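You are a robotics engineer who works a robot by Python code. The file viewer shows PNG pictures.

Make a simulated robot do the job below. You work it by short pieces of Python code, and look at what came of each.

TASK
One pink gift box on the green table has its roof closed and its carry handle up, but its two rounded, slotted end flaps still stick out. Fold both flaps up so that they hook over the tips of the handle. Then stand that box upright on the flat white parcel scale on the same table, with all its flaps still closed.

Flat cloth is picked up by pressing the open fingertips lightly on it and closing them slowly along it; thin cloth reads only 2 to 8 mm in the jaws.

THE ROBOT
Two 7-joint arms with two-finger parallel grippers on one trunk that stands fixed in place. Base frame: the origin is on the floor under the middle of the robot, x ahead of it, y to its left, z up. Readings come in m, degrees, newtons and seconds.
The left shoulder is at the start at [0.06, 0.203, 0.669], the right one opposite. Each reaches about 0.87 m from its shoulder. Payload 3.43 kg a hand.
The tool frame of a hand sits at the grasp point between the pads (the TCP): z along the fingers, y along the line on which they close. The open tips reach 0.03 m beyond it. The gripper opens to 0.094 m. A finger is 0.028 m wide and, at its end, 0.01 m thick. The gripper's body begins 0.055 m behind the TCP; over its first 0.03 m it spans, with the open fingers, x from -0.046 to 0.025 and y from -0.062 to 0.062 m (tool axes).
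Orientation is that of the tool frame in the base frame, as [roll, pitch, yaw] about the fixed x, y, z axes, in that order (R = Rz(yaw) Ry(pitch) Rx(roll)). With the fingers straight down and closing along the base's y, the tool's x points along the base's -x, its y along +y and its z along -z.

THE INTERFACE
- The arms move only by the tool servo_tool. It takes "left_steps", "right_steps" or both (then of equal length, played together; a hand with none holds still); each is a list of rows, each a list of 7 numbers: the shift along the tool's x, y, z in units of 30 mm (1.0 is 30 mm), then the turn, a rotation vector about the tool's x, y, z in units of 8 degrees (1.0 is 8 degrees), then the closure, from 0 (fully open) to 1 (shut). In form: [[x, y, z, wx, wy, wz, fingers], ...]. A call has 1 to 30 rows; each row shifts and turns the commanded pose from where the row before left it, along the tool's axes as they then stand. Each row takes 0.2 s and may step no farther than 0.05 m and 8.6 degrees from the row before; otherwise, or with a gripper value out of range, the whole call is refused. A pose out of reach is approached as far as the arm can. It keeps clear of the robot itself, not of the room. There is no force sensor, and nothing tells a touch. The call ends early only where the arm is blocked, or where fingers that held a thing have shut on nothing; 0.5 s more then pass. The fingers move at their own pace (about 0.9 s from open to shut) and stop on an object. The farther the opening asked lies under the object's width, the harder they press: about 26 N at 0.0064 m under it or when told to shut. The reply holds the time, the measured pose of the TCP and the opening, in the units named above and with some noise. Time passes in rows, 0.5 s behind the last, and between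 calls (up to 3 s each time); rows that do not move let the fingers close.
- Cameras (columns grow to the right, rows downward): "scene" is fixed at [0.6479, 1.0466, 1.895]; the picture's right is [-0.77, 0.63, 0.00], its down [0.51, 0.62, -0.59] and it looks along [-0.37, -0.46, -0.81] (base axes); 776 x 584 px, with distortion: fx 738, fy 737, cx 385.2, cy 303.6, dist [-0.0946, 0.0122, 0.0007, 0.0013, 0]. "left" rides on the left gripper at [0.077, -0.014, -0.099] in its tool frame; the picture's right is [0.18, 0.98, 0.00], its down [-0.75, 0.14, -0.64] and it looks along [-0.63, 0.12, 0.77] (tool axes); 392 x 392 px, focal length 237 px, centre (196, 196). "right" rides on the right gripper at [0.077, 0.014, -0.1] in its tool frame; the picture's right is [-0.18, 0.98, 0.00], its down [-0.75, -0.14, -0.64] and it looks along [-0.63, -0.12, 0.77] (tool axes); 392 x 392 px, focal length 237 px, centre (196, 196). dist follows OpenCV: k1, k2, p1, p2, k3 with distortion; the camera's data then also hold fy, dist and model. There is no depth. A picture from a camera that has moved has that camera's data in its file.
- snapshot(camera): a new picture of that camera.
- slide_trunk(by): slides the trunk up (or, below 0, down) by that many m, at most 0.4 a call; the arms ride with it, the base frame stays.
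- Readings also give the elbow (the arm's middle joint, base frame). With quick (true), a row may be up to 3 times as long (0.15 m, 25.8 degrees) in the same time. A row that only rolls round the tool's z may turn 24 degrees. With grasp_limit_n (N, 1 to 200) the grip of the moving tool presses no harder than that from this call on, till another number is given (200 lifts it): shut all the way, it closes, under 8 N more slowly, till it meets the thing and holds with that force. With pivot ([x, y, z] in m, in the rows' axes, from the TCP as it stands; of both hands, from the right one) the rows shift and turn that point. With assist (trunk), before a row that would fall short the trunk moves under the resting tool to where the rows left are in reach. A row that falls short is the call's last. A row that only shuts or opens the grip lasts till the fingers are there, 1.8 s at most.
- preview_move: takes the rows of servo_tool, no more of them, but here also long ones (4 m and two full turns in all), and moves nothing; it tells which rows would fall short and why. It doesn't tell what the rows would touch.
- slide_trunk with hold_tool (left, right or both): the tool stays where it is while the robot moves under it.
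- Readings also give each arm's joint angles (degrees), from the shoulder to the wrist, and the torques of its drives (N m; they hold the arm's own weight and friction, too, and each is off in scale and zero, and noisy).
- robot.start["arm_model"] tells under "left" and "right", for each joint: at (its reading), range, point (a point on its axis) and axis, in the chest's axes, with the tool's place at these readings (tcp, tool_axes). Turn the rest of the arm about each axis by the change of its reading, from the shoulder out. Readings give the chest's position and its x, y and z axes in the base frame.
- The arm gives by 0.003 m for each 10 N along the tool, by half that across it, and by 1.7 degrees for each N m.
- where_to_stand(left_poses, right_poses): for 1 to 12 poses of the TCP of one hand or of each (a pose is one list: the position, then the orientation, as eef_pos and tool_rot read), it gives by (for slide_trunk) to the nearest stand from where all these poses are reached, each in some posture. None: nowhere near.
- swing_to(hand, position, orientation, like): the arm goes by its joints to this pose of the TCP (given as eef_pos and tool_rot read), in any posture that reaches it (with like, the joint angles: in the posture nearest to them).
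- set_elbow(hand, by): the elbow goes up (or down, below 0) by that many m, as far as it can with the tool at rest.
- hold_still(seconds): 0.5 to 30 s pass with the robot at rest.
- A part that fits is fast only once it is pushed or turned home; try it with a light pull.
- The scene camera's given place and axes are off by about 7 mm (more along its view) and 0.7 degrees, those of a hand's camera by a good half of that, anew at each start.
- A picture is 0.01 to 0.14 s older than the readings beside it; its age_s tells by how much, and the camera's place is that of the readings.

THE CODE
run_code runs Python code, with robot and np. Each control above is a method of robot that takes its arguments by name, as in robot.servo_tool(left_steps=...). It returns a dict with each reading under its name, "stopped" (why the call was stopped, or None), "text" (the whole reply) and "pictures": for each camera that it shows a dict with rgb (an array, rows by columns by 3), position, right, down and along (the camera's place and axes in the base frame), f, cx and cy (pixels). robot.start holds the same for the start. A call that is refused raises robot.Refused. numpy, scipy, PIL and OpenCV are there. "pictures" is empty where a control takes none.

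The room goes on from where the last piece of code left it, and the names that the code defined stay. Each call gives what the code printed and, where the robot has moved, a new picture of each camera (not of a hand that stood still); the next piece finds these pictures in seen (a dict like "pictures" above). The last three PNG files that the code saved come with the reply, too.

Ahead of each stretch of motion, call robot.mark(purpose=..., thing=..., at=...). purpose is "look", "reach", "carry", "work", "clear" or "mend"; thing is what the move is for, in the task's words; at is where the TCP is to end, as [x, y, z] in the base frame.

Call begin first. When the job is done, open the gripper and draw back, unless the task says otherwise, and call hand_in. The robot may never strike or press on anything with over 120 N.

Request:
begin()

```text
The code runs in /workdir/runs/start0.
t: 0.0
left_eef_pos: [0.2744, 0.3582, 0.9579]
left_tool_rot: [180.0, -0.1, -180.0]
left_gripper_width: 0.094
left_joint angles: [58.8, -21.6, 35.3, 77.0, -6.4, 112.3, -27.4]
left_joint torques: [-1.44, -4.57, 0.58, -5.21, -0.03, 0.01, 0.01]
left_elbow: [0.0279, 0.2267, 1.009]
right_eef_pos: [0.3133, 0.0104, 0.9581]
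right_tool_rot: [-180.0, 0.0, 179.9]
right_gripper_width: 0.094
right_joint angles: [-67.4, 18.0, -17.0, 65.0, -8.1, 113.1, 48.4]
right_joint torques: [-2.6, -6.1, 0.75, -6.05, -0.01, 0.08, 0.0]
right_elbow: [0.1244, -0.1937, 1.0081]
trunk travel left (down, up): [-0.224, 0.026]
chest position: [0.0004, 0.0014, 0.6678]
chest axes: [[1.0, 0.0, -0.0012], [0.0, 1.0, -0.0008], [0.0012, 0.0008, 1.0]]
at 0 s; pictures: scene, right, left
```

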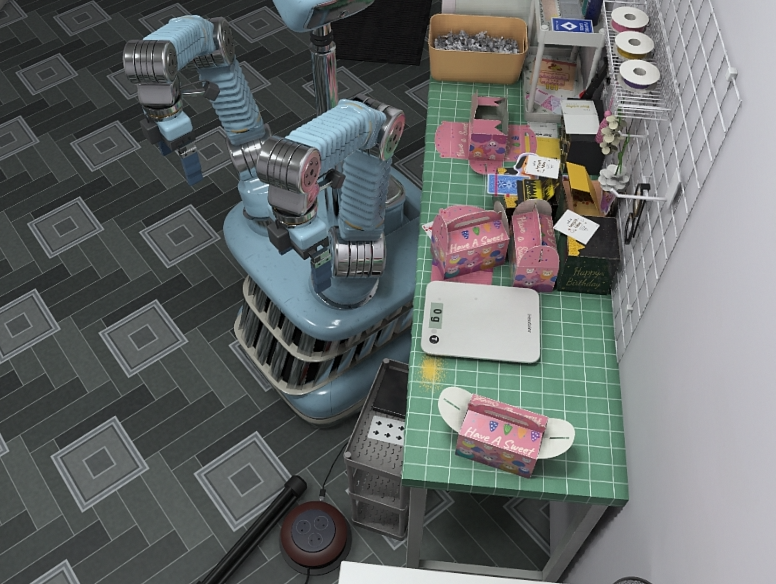

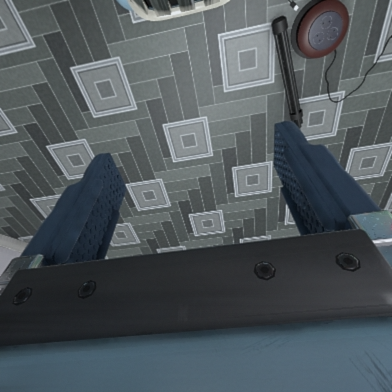

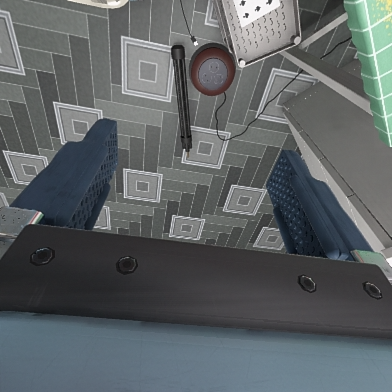

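```python
import cv2, json
from PIL import Image
print(robot.start.keys())
print(json.dumps(robot.start['arm_model'],indent=0,default=str)[:5000])
p=robot.snapshot(camera='scene')['pictures']['scene']
print({k:v for k,v in p.items() if k!='rgb'})
S0=p
im=Image.fromarray(p['rgb'])
im.crop((400,260,640,520)).resize((1200,1300),Image.BICUBIC).save('a.png')
im.crop((400,80,640,320)).resize((1200,1200),Image.BICUBIC).save('b.png')
```

```text
dict_keys(['stopped', 'text', 't', 'left_eef_pos', 'left_tool_rot', 'left_gripper_width', 'left_joint angles', 'left_joint torques', 'left_elbow', 'right_eef_pos', 'right_tool_rot', 'right_gripper_width', 'right_joint angles', 'right_joint torques', 'right_elbow', 'trunk travel left (down, up)', 'chest position', 'chest axes', 'pictures', 'arm_model'])
{
"left": {
"at": [
58.78,
-21.62,
35.32,
76.96,
-6.38,
112.34,
-27.36
],
"range": [
[
-129.0,
129.0
],
[
-84.0,
118.0
],
[
-147.0,
147.0
],
[
2.0,
147.0
],
[
-164.0,
164.0
],
[
-115.0,
115.0
],
[
-172.0,
172.0
]
],
"point": [
[
0.0594,
0.1469,
-0.1508
],
[
0.0592,
0.2023,
0.0013
],
[
0.0394,
0.2046,
0.1023
],
[
0.0257,
0.2256,
0.344
],
[
0.0948,
0.2658,
0.4162
],
[
0.2717,
0.3573,
0.4984
],
[
0.2717,
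0.3574,
0.4284
]
],
"axis": [
[
-0.0011,
0.3422,
0.9397
],
[
-0.855,
0.4871,
-0.1784
],
[
0.1922,
-0.022,
-0.9811
],
[
-0.419,
0.9022,
-0.1023
],
[
-0.8212,
-0.4246,
-0.3813
],
[
-0.4594,
0.8882,
0.0004
],
[
-0.001,
-0.0009,
1.0
]
],
"slides": [
false,
false,
false,
false,
false,
false,
false
],
"tcp": [
0.2719,
0.3575,
0.2934
],
"tool_axes": [
[
-1.0,
0.0001,
-0.001
],
[
0.0001,
1.0,
0.0009
],
[
0.001,
0.0009,
-1.0
]
]
},
"right": {
"at": [
-67.42,
18.03,
-16.95,
65.04,
-8.07,
113.09,
48.35
],
"range": [
[
-129.0,
129.0
],
[
-84.0,
118.0
],
[
-147.0,
147.0
],
[
2.0,
147.0
],
[
-164.0,
164.0
],
[
-115.0,
115.0
],
[
-172.0,
172.0
]
],
"point": [
[
0.0594,
-0.1477,
-0.151
],
[
0.0592,
-0.2033,
0.001
],
[
0.0713,
-0.2093,
0.103
],
[
0.1222,
-0.1947,
0.3402
],
[
0.1784,
-0.139,
0.4133
],
[
0.3099,
0.009,
0.4981
],
[
0.31,
0.0091,
0.4281
]
],
"axis": [
[
0.0011,
0.3436,
-0.9391
],
[
-0.9235,
0.3606,
0.1309
],
[
0.1177,
-0.0583,
0.9914
],
[
-0.7769,
0.6164,
0.1285
],
[
0.6104,
0.6874,
0.3936
],
[
-0.7476,
0.6642,
-0.0006
],
[
0.0015,
0.0008,
-1.0
]
],
"slides": [
false,
false,
false,
false,
false,
false,
false
],
"tcp": [
0.3103,
0.0092,
0.2931
],
"tool_axes": [
[
-1.0,
-0.0005,
-0.0015
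],
[
-0.0005,
1.0,
0.0008
],
[
0.0015,
0.0008,
-1.0
]
]
}
}
{'position': array([0.6479, 1.0466, 1.895 ]), 'right': array([-0.7733,  0.6341,  0.    ]), 'down': array([ 0.5115,  0.6238, -0.5909]), 'along': array([-0.3747, -0.457 , -0.8067]), 'f': 738.0, 'cx': 385.2, 'cy': 303.6, 'fy': 737.0, 'dist': array([-0.0946,  0.0122,  0.0007,  0.0013,  0.    ]), 'model': 'radial', 'age_s': 0.068}
at 0 s; pictures: a.png, b.png
```

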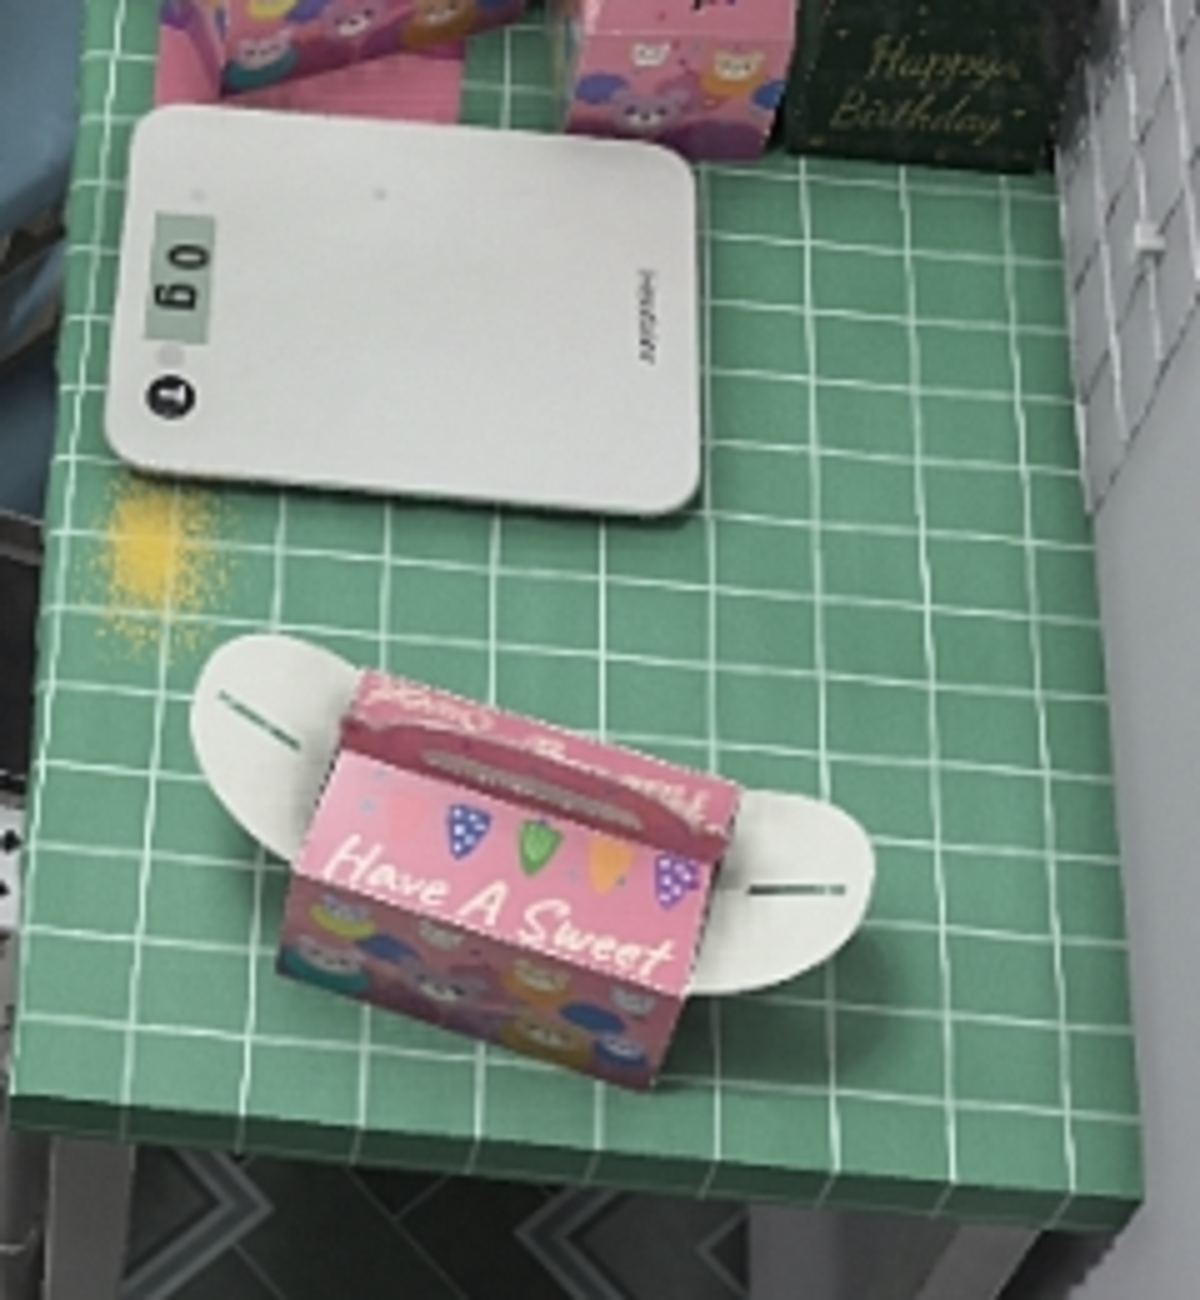

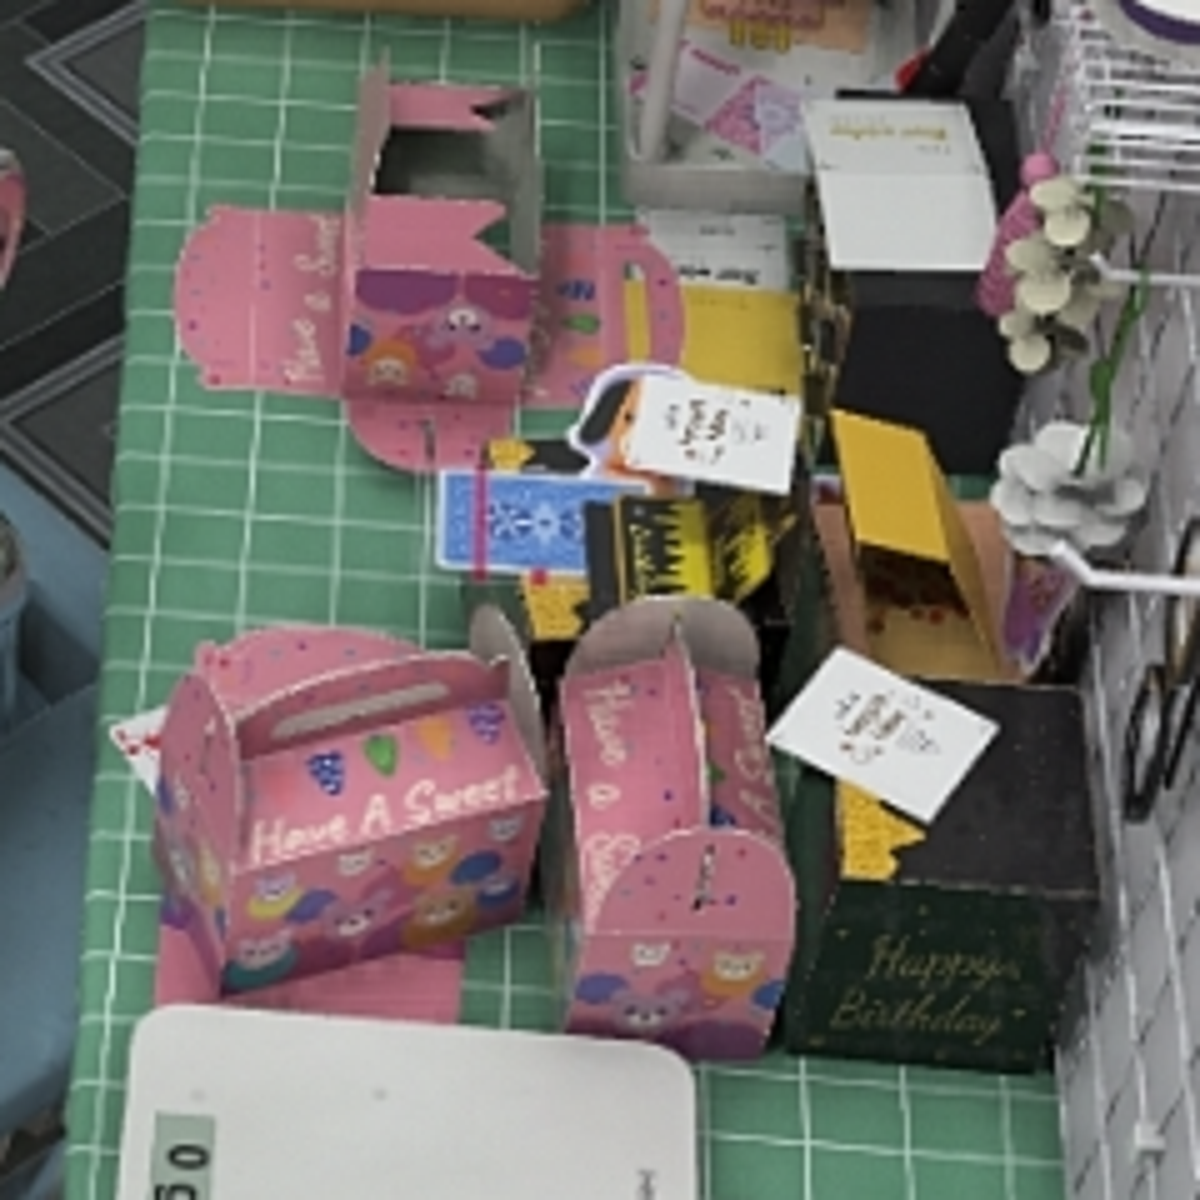

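```python
from scipy.spatial.transform import Rotation as Rot
def avg(cam,n=8):
    ps=[robot.snapshot(camera=cam)['pictures'][cam] for _ in range(n)]
    q=dict(ps[-1]); q['rgb']=np.mean([x['rgb'].astype(float) for x in ps],0).round().astype(np.uint8)
    for k in ['position','right','down','along']:
        q[k]=np.mean([x[k] for x in ps],0)
    return q
def KK(p): return np.array([[p['f'],0,p['cx']],[0,p.get('fy',p['f']),p['cy']],[0,0,1.]])
def DD(p): return np.array(p.get('dist',np.zeros(5)),float)
def RR(p):
    M=np.array([p['right'],p['down'],p['along']],float); u,s,vt=np.linalg.svd(M); return u@vt
def ray(p,uv):
    x=cv2.undistortPoints(np.array([[uv]],float),KK(p),DD(p))[0,0]
    d=RR(p).T@np.array([x[0],x[1],1]); return np.array(p['position'],float),d/np.linalg.norm(d)
def onz(p,uv,z):
    o,d=ray(p,uv); return o+d*(z-o[2])/d[2]
def proj(p,X):
    X=np.atleast_2d(np.array(X,float)); Xc=(X-p['position'])@RR(p).T
    return cv2.projectPoints(Xc,np.zeros(3),np.zeros(3),KK(p),DD(p))[0][:,0]
def tri(obs):
    A=np.zeros((3,3));b=np.zeros(3)
    for p,uv in obs:
        o,d=ray(p,uv); M=np.eye(3)-np.outer(d,d); A+=M;b+=M@o
    X=np.linalg.solve(A,b); return X,[np.round(proj(p,X)[0]-uv,1) for p,uv in obs]
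def crop(p,box,s,name,grid=10,pts=None,lines=None):
    x0,y0,x1,y1=box
    im=cv2.resize(p['rgb'][y0:y1,x0:x1],None,fx=s,fy=s,interpolation=cv2.INTER_CUBIC).copy()
    f=lambda u,v:(int(round((u-x0+.5)*s-.5)),int(round((v-y0+.5)*s-.5)))
    if grid:
        for u in range(-(-x0//grid)*grid,x1,grid):
            cv2.line(im,(f(u,0)[0],0),(f(u,0)[0],10),(255,255,0),1); cv2.putText(im,str(u),(f(u,0)[0]-12,22),0,.4,(255,255,0),1)
            for v in range(-(-y0//grid)*grid,y1,grid): cv2.circle(im,f(u,v),1,(255,0,0),-1)
        for v in range(-(-y0//grid)*grid,y1,grid):
            cv2.putText(im,str(v),(0,f(0,v)[1]+4),0,.4,(255,255,0),1)
    if pts is not None:
        for u,v in pts: cv2.circle(im,f(u,v),4,(0,0,255),1)
    if lines is not None:
        for L in lines:
            for a,b in zip(L[:-1],L[1:]): cv2.line(im,f(*a),f(*b),(0,0,255),1,cv2.LINE_AA)
    Image.fromarray(im).save(name)
np.set_printoptions(precision=4,suppress=True)
S0=avg('scene'); L0=avg('left'); R0=avg('right')
crop(S0,(425,370,590,490),8,'a.png')
crop(L0,(196,0,392,196),6,'b.png')
crop(S0,(330,340,480,584),6,'c.png')
for z in [.65,.7,.75,.8]:
    print(z,[onz(S0,uv,z) for uv in [(402,478),(628,499),(455.5,454),(530,477),(482,320)]])
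print(robot.snapshot(camera='left')['text'])
```

```text
0.65 [array([0.2921, 0.6599, 0.65  ]), array([0.0095, 0.9471, 0.65  ]), array([0.1866, 0.6863, 0.65  ]), array([0.1137, 0.805 , 0.65  ]), array([-0.058 ,  0.5002,  0.65  ])]
0.7 [array([0.3064, 0.6755, 0.7   ]), array([0.0351, 0.9511, 0.7   ]), array([0.2051, 0.7007, 0.7   ]), array([0.1352, 0.8147, 0.7   ]), array([-0.0296,  0.5222,  0.7   ])]
0.75 [array([0.3207, 0.691 , 0.75  ]), array([0.0608, 0.955 , 0.75  ]), array([0.2236, 0.7152, 0.75  ]), array([0.1566, 0.8244, 0.75  ]), array([-0.0013,  0.5441,  0.75  ])]
0.8 [array([0.335 , 0.7065, 0.8   ]), array([0.0864, 0.959 , 0.8   ]), array([0.2421, 0.7297, 0.8   ]), array([0.1781, 0.8341, 0.8   ]), array([0.0271, 0.566 , 0.8   ])]
taken
at 0 s; pictures: a.png, b.png, c.png
```

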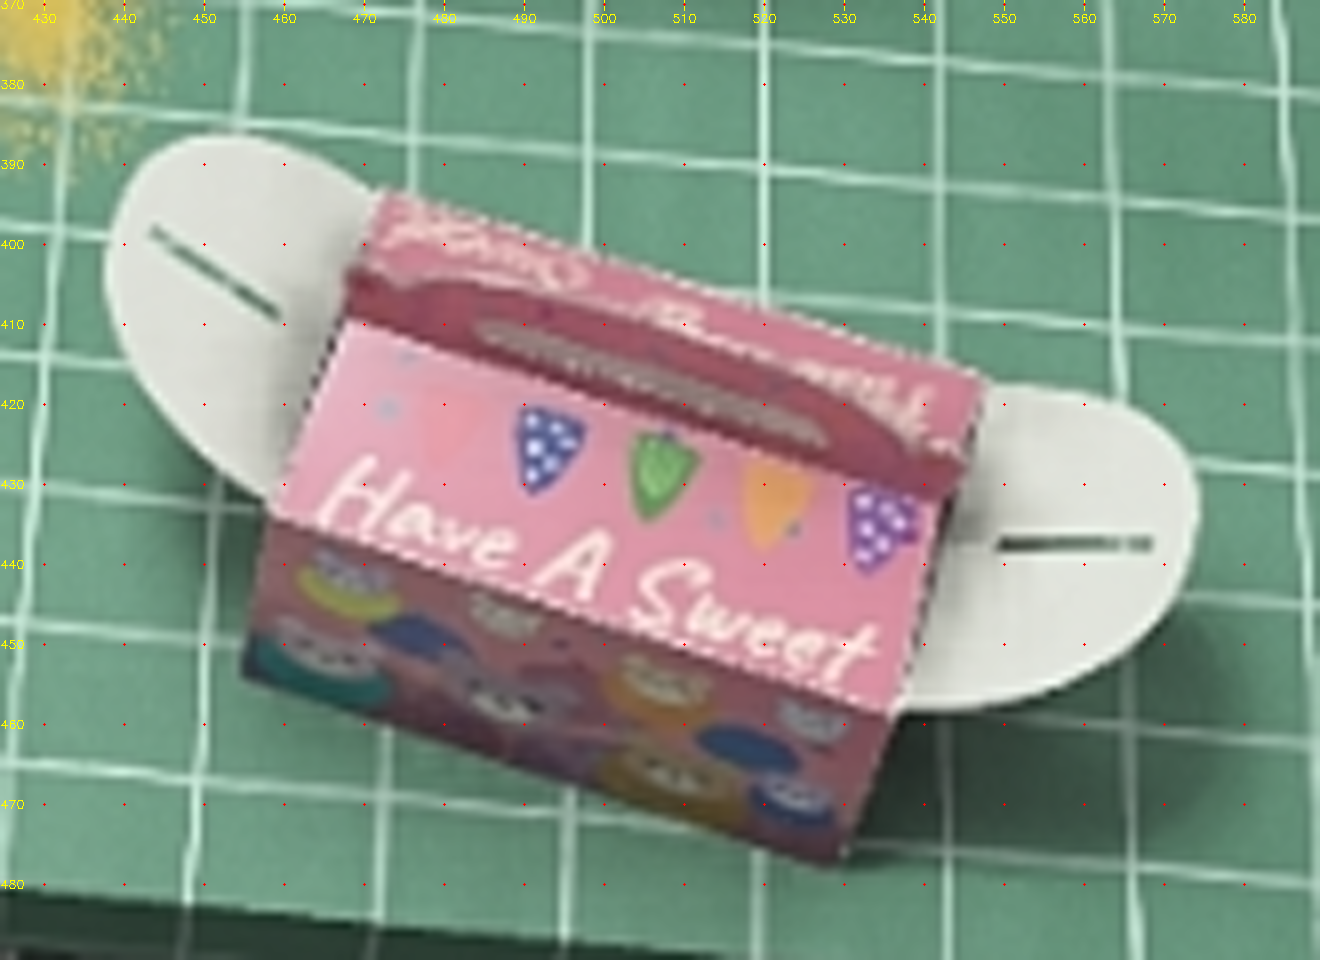

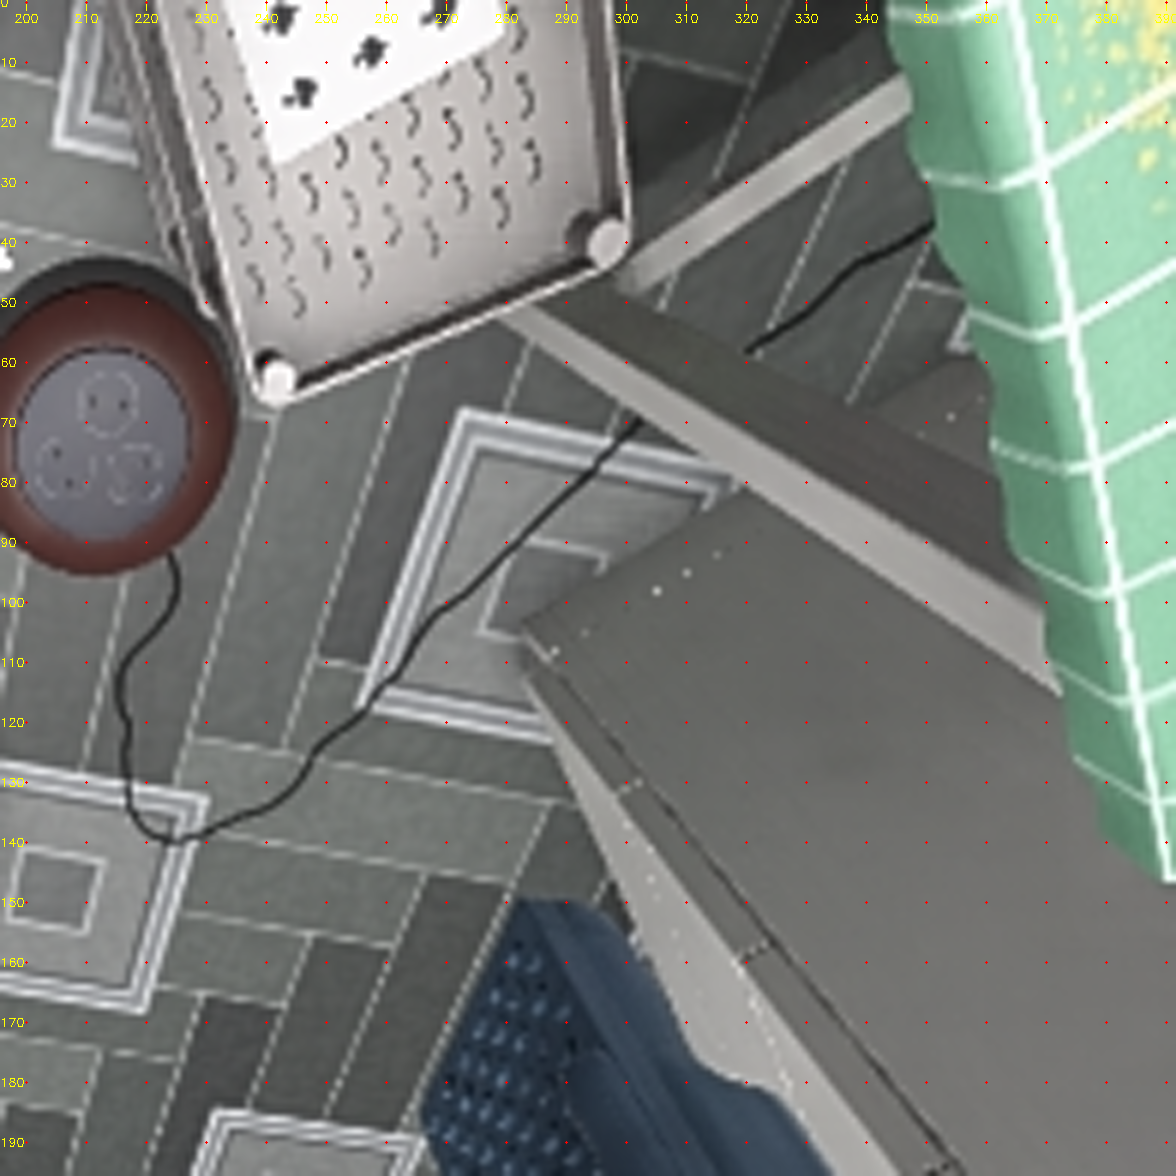

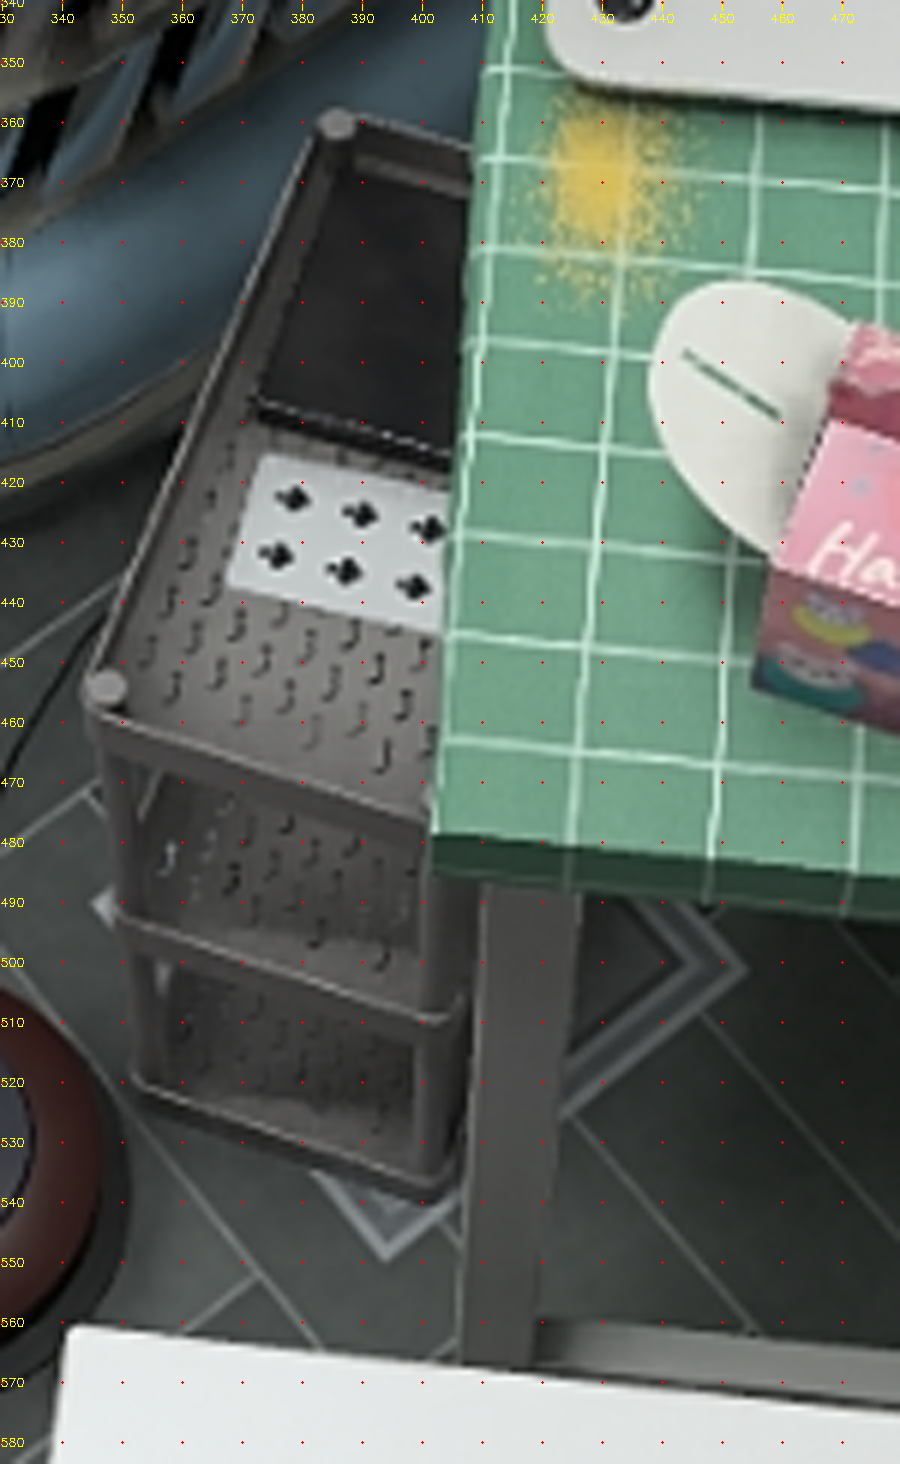

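```python
prs=[((364.5,0),(412.5,366)),((369.5,27),(411,381)),((374,54.5),(409.5,396)),((378,77.5),(408.5,412)),((382,98),(406.5,428.5)),((385,116),(404.5,445)),((388,133),(403,462.5)),((242,63),(347.5,454)),((246,15),(375.5,432)),((257.5,8),(387,434.7)),((213,72),(315.5,528))]
for a,b in prs: print(tri([(L0,a),(S0,b)]))
```

```text
(array([0.1612, 0.5261, 0.7254]), [array([ 4.3, -4.7]), array([-2.2,  1.1])])
(array([0.1824, 0.5478, 0.7233]), [array([ 3.3, -3.3]), array([-1.9,  0.8])])
(array([0.2058, 0.5702, 0.7249]), [array([ 3.6, -3.2]), array([-2.2,  0.9])])
(array([0.2279, 0.5932, 0.7239]), [array([ 3.6, -2.9]), array([-2.3,  0.8])])
(array([0.2507, 0.6158, 0.7235]), [array([ 2.8, -2.1]), array([-1.9,  0.6])])
(array([0.273 , 0.6375, 0.7225]), [array([ 2.2, -1.5]), array([-1.6,  0.5])])
(array([0.2957, 0.6606, 0.7217]), [array([ 2. , -1.3]), array([-1.6,  0.5])])
(array([0.2886, 0.4739, 0.4325]), [array([ 1.5, -1.5]), array([-2. ,  0.2])])
(array([0.2009, 0.4599, 0.4026]), [array([ 1.6, -2.1]), array([-2.1,  0.4])])
(array([0.1848, 0.4808, 0.4009]), [array([ 1.6, -2.2]), array([-2. ,  0.5])])
(array([0.3888, 0.4474, 0.0871]), [array([ 1., -1.]), array([-1.9, -0.1])])
at 0 s; pictures: none, as the robot has not moved
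```

```python
from scipy.optimize import least_squares
ZT=0.722
def frame(cx,cy,yaw,z=ZT):
    c,s=np.cos(yaw),np.sin(yaw); return np.array([cx,cy,z]),np.array([[c,-s,0],[s,c,0],[0,0,1.]])
# box frame: u along length (towards far end, picture right), v = z x u (towards scale)
def res(x):
    o,M=frame(*x[:3]);L,W,H,Hr,Ht=x[3:8]
    P=[(-L/2,-W/2,0),(L/2,-W/2,0),(-L/2,-W/2,H),(L/2,-W/2,H),(-L/2,W/2,H),(L/2,W/2,H),(-x[8],0,Hr),(x[8],0,Hr),(-x[9],0,Ht),(x[9],0,Ht)]
    uv=[(454.7,454),(529.5,478),(458.3,433.7),(536,459),(472.3,393),(548,417),(467.8,409.3),(542,432.5),(468,403),(545.3,427)]
    a,b,s0,s1,s2=x[10:15]
    for sg,an,U in [(-1,a,[(459.3,409.2),(443.2,398.2),(439.5,395.5)]),(1,b,[(549.2,437.6),(568.5,437.4),(574,437.4)])]:
        for s,q in zip((s0,s1,s2),U):
            P.append((sg*(L/2+s*np.cos(an)),0,H+s*np.sin(an)));uv.append(q)
    return (proj(S0,np.array(P)@M.T+o)-uv).ravel()
r=least_squares(res,[.15,.73,2.1,.13,.08,.06,.09,.11,.06,.06,.5,.5,.02,.06,.07])
print(r.x,np.degrees(r.x[[2,10,11]]),r.fun)
for uv in [(427,280),(539,289),(540,364),(420,354),(434,339),(443,303),(442,329)]: print(uv,onz(S0,uv,ZT+.015))
for uv in [(402,478),(628,499),(612,294),(430,82)]: print(uv,onz(S0,uv,ZT))
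crop(S0,(420,190,570,300),9,'a.png',grid=0)
crop(S0,(425,85,545,185),10,'b.png',grid=0)
crop(S0,(0,0,776,584),2,'c.png',grid=0)
```

```text
[0.1459 0.7418 2.1019 0.1315 0.0809 0.0768 0.0927 0.1134 0.0626 0.0642
 0.5767 0.621  0.0128 0.0475 0.0564] [120.4295  33.0417  35.5809] [-0.1672 -0.3253 -0.7361  0.0112 -0.1437  0.1114  0.4235  0.0794 -0.1947
  0.1724 -0.15   -0.1887  0.1467 -0.0898  0.0675  0.1492  0.133  -0.1252
  0.0368  0.1711  0.1272 -0.012   0.263   0.1669 -0.165   0.0676  0.0977
 -0.0793  0.3049 -0.0403 -0.097  -0.0852]
(427, 280) [0.0086 0.3983 0.737 ]
(539, 289) [-0.1483  0.556   0.737 ]
(540, 364) [-0.0229  0.6781  0.737 ]
(420, 354) [0.1337 0.5212 0.737 ]
(434, 339) [0.0915 0.5127 0.737 ]
(443, 303) [0.0221 0.4609 0.737 ]
(442, 329) [0.0646 0.5053 0.737 ]
(402, 478) [0.3127 0.6823 0.722 ]
(628, 499) [0.0464 0.9528 0.722 ]
(612, 294) [-0.2638  0.6519  0.722 ]
(430, 82) [-0.4314 -0.0894  0.722 ]
at 0 s; pictures: a.png, b.png, c.png
```

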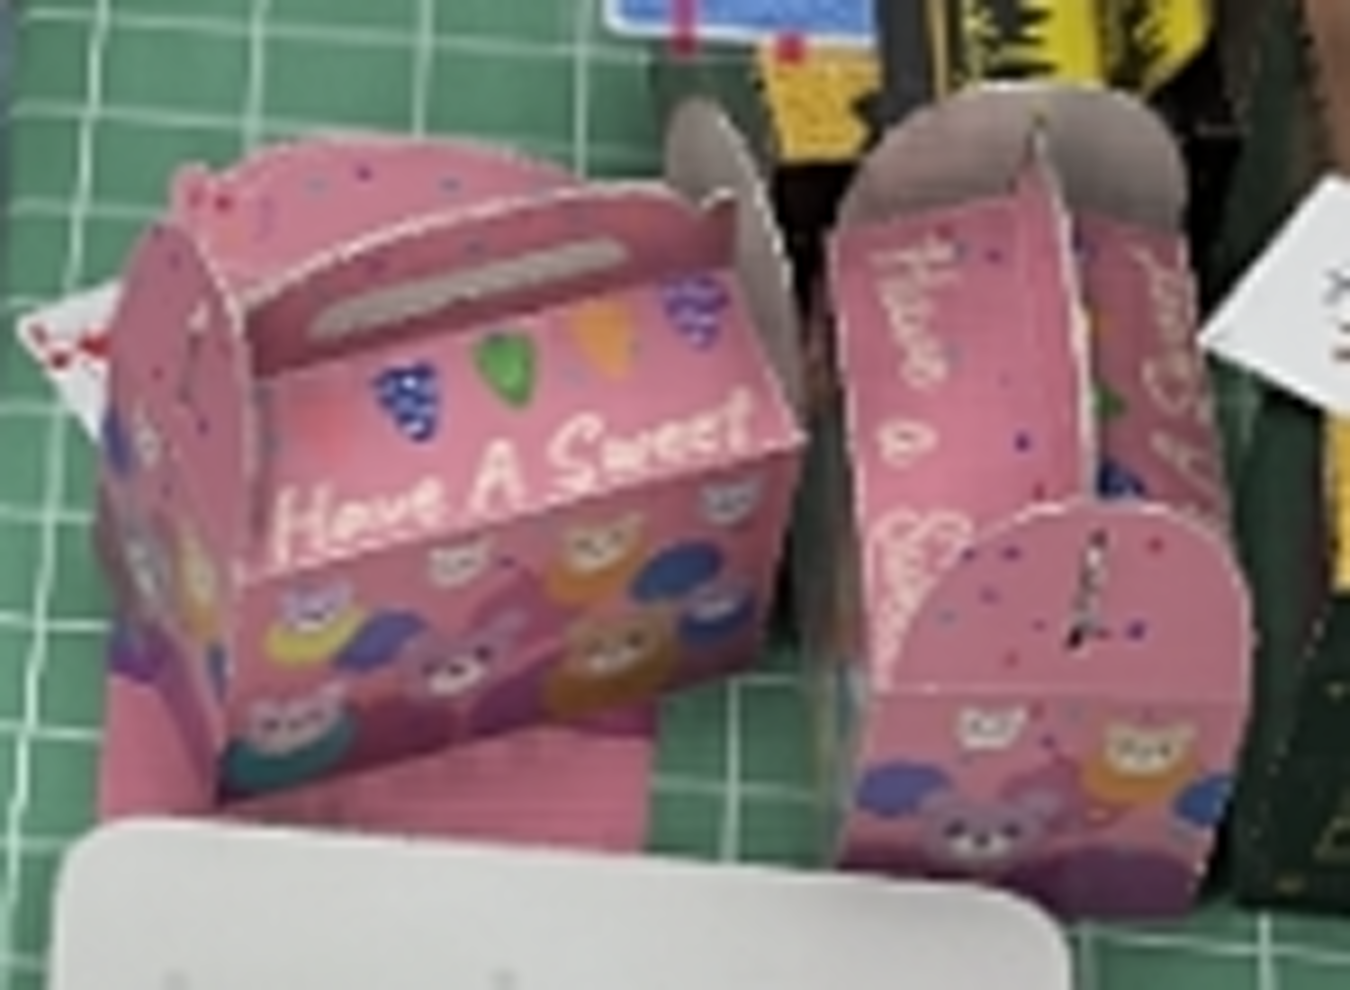

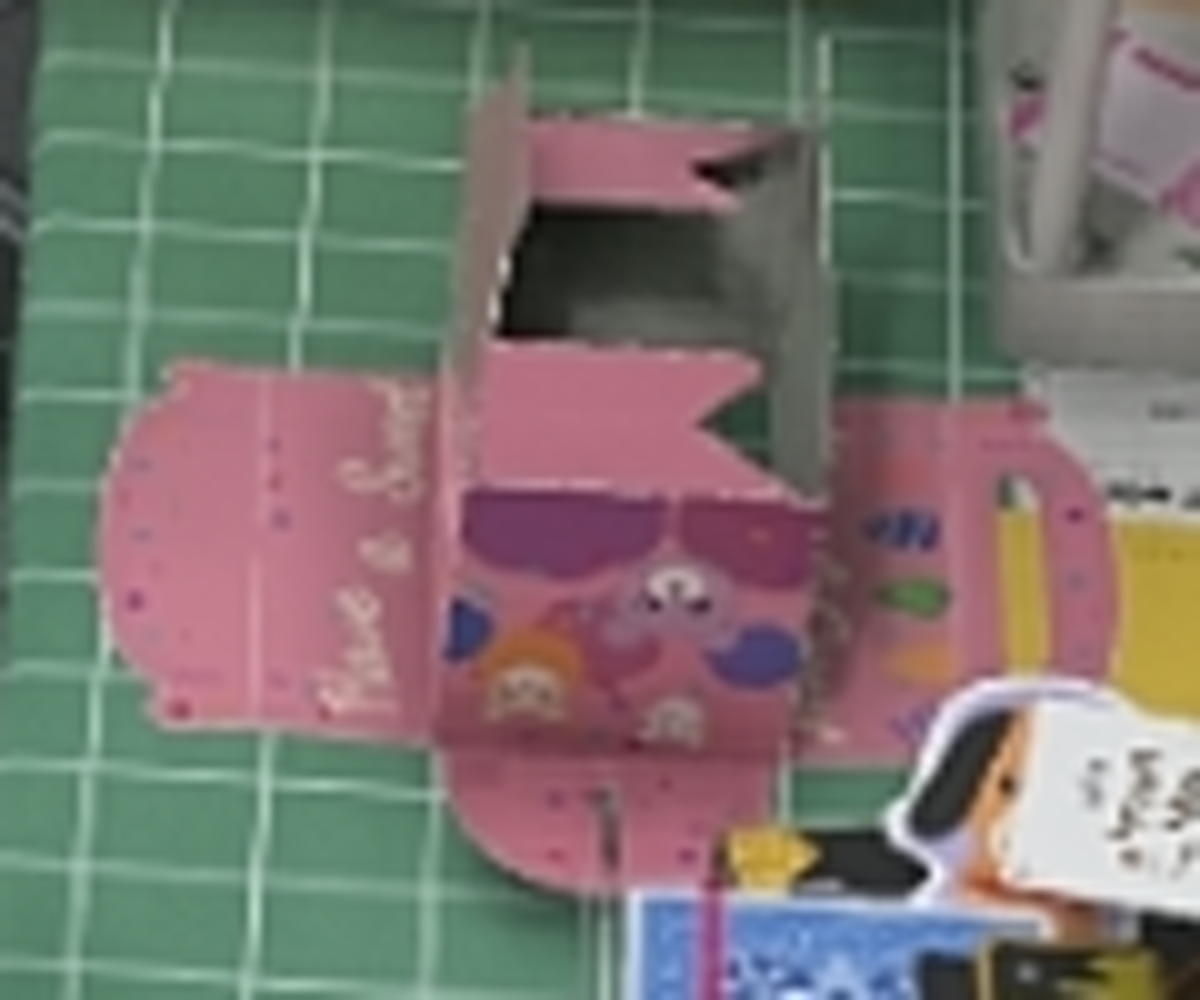

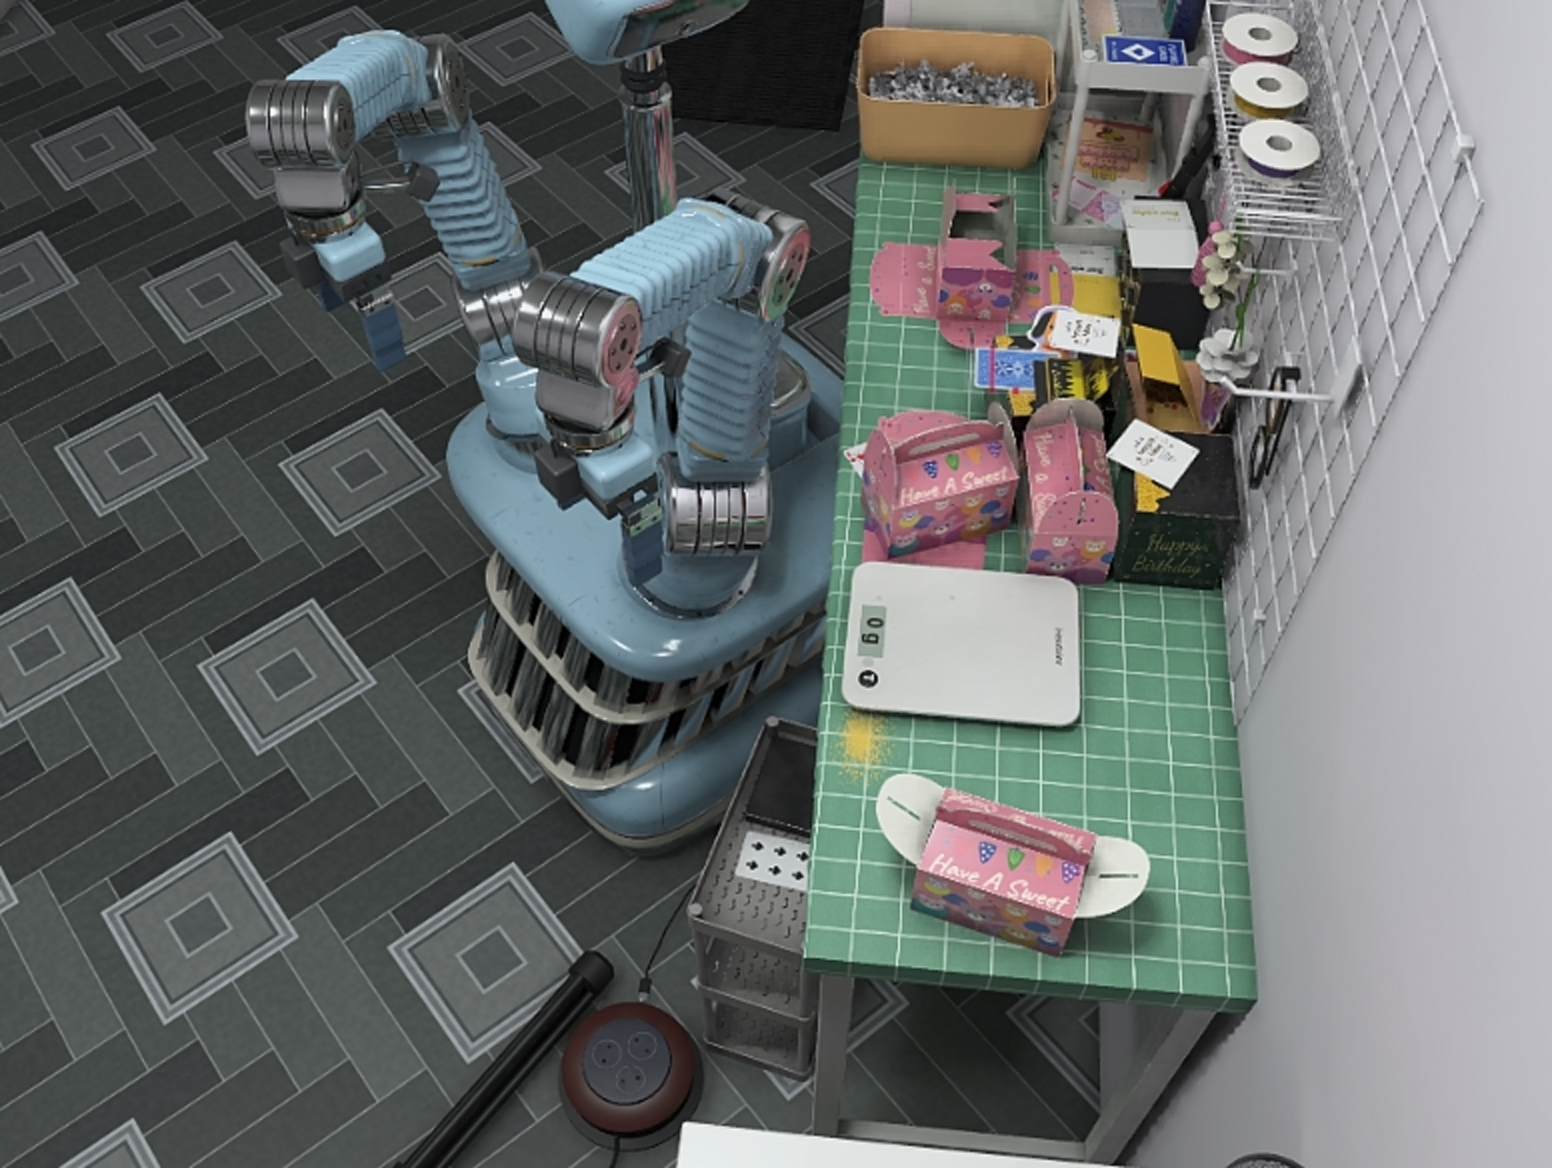

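```python
crop(L0,(0,100,140,260),7,'a.png')
crop(L0,(252,130,392,290),7,'b.png')
crop(S0,(120,70,360,310),5,'c.png',grid=0)
c0=onz(L0,(283,104),0);print(c0)
for z in [.7,.8,.9,1.0]: print(onz(S0,(341,561),z),onz(S0,(600,583),z))
AM=robot.start['arm_model']['left']
def fk(q,chest=np.array([0.0004,0.0014,0.6678])):
    T=np.eye(4);pts=[]
    for i in range(7):
        p=np.array(AM['point'][i]);a=np.array(AM['axis'][i])
        pts.append((T@np.r_[p,1])[:3]+chest)
        Rm=Rot.from_rotvec(a*np.radians(q[i]-AM['at'][i])).as_matrix()
        A=np.eye(4);A[:3,:3]=Rm;A[:3,3]=p-Rm@p;T=T@A
    return (T@np.r_[AM['tcp'],1])[:3]+chest,T[:3,:3]@np.array(AM['tool_axes']).T,np.array(pts)
print(fk(AM['at']))
for e in [2,5,10,15,20,30,40]:
    q=list(AM['at']);q[3]=e;P=fk(q)[2];print(e,np.linalg.norm(P[5]-P[1]))
```

```text
[0.4778 0.7851 0.    ]
[0.4749 0.7228 0.7   ] [0.1789 1.0149 0.7   ]
[0.4894 0.7499 0.8   ] [0.2181 1.0176 0.8   ]
[0.5039 0.777  0.9   ] [0.2574 1.0202 0.9   ]
[0.5183 0.8041 1.    ] [0.2966 1.0229 1.    ]
(array([0.2723, 0.3589, 0.9612]), array([[-1.    ,  0.0001,  0.001 ],
       [ 0.0001,  1.    ,  0.0009],
       [-0.001 ,  0.0009, -1.    ]]), array([[0.0598, 0.1483, 0.517 ],
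       [0.0596, 0.2037, 0.6691],
       [0.0398, 0.206 , 0.7701],
       [0.0261, 0.227 , 1.0118],
       [0.0952, 0.2672, 1.084 ],
       [0.2721, 0.3587, 1.1662],
       [0.2721, 0.3588, 1.0962]]))
2 0.6611555790778979
5 0.6625424726586864
10 0.6638461755815624
15 0.6638881935490263
20 0.6626684462031734
30 0.6564553955356721
40 0.6452545370332423
at 0 s; pictures: a.png, b.png, c.png
```

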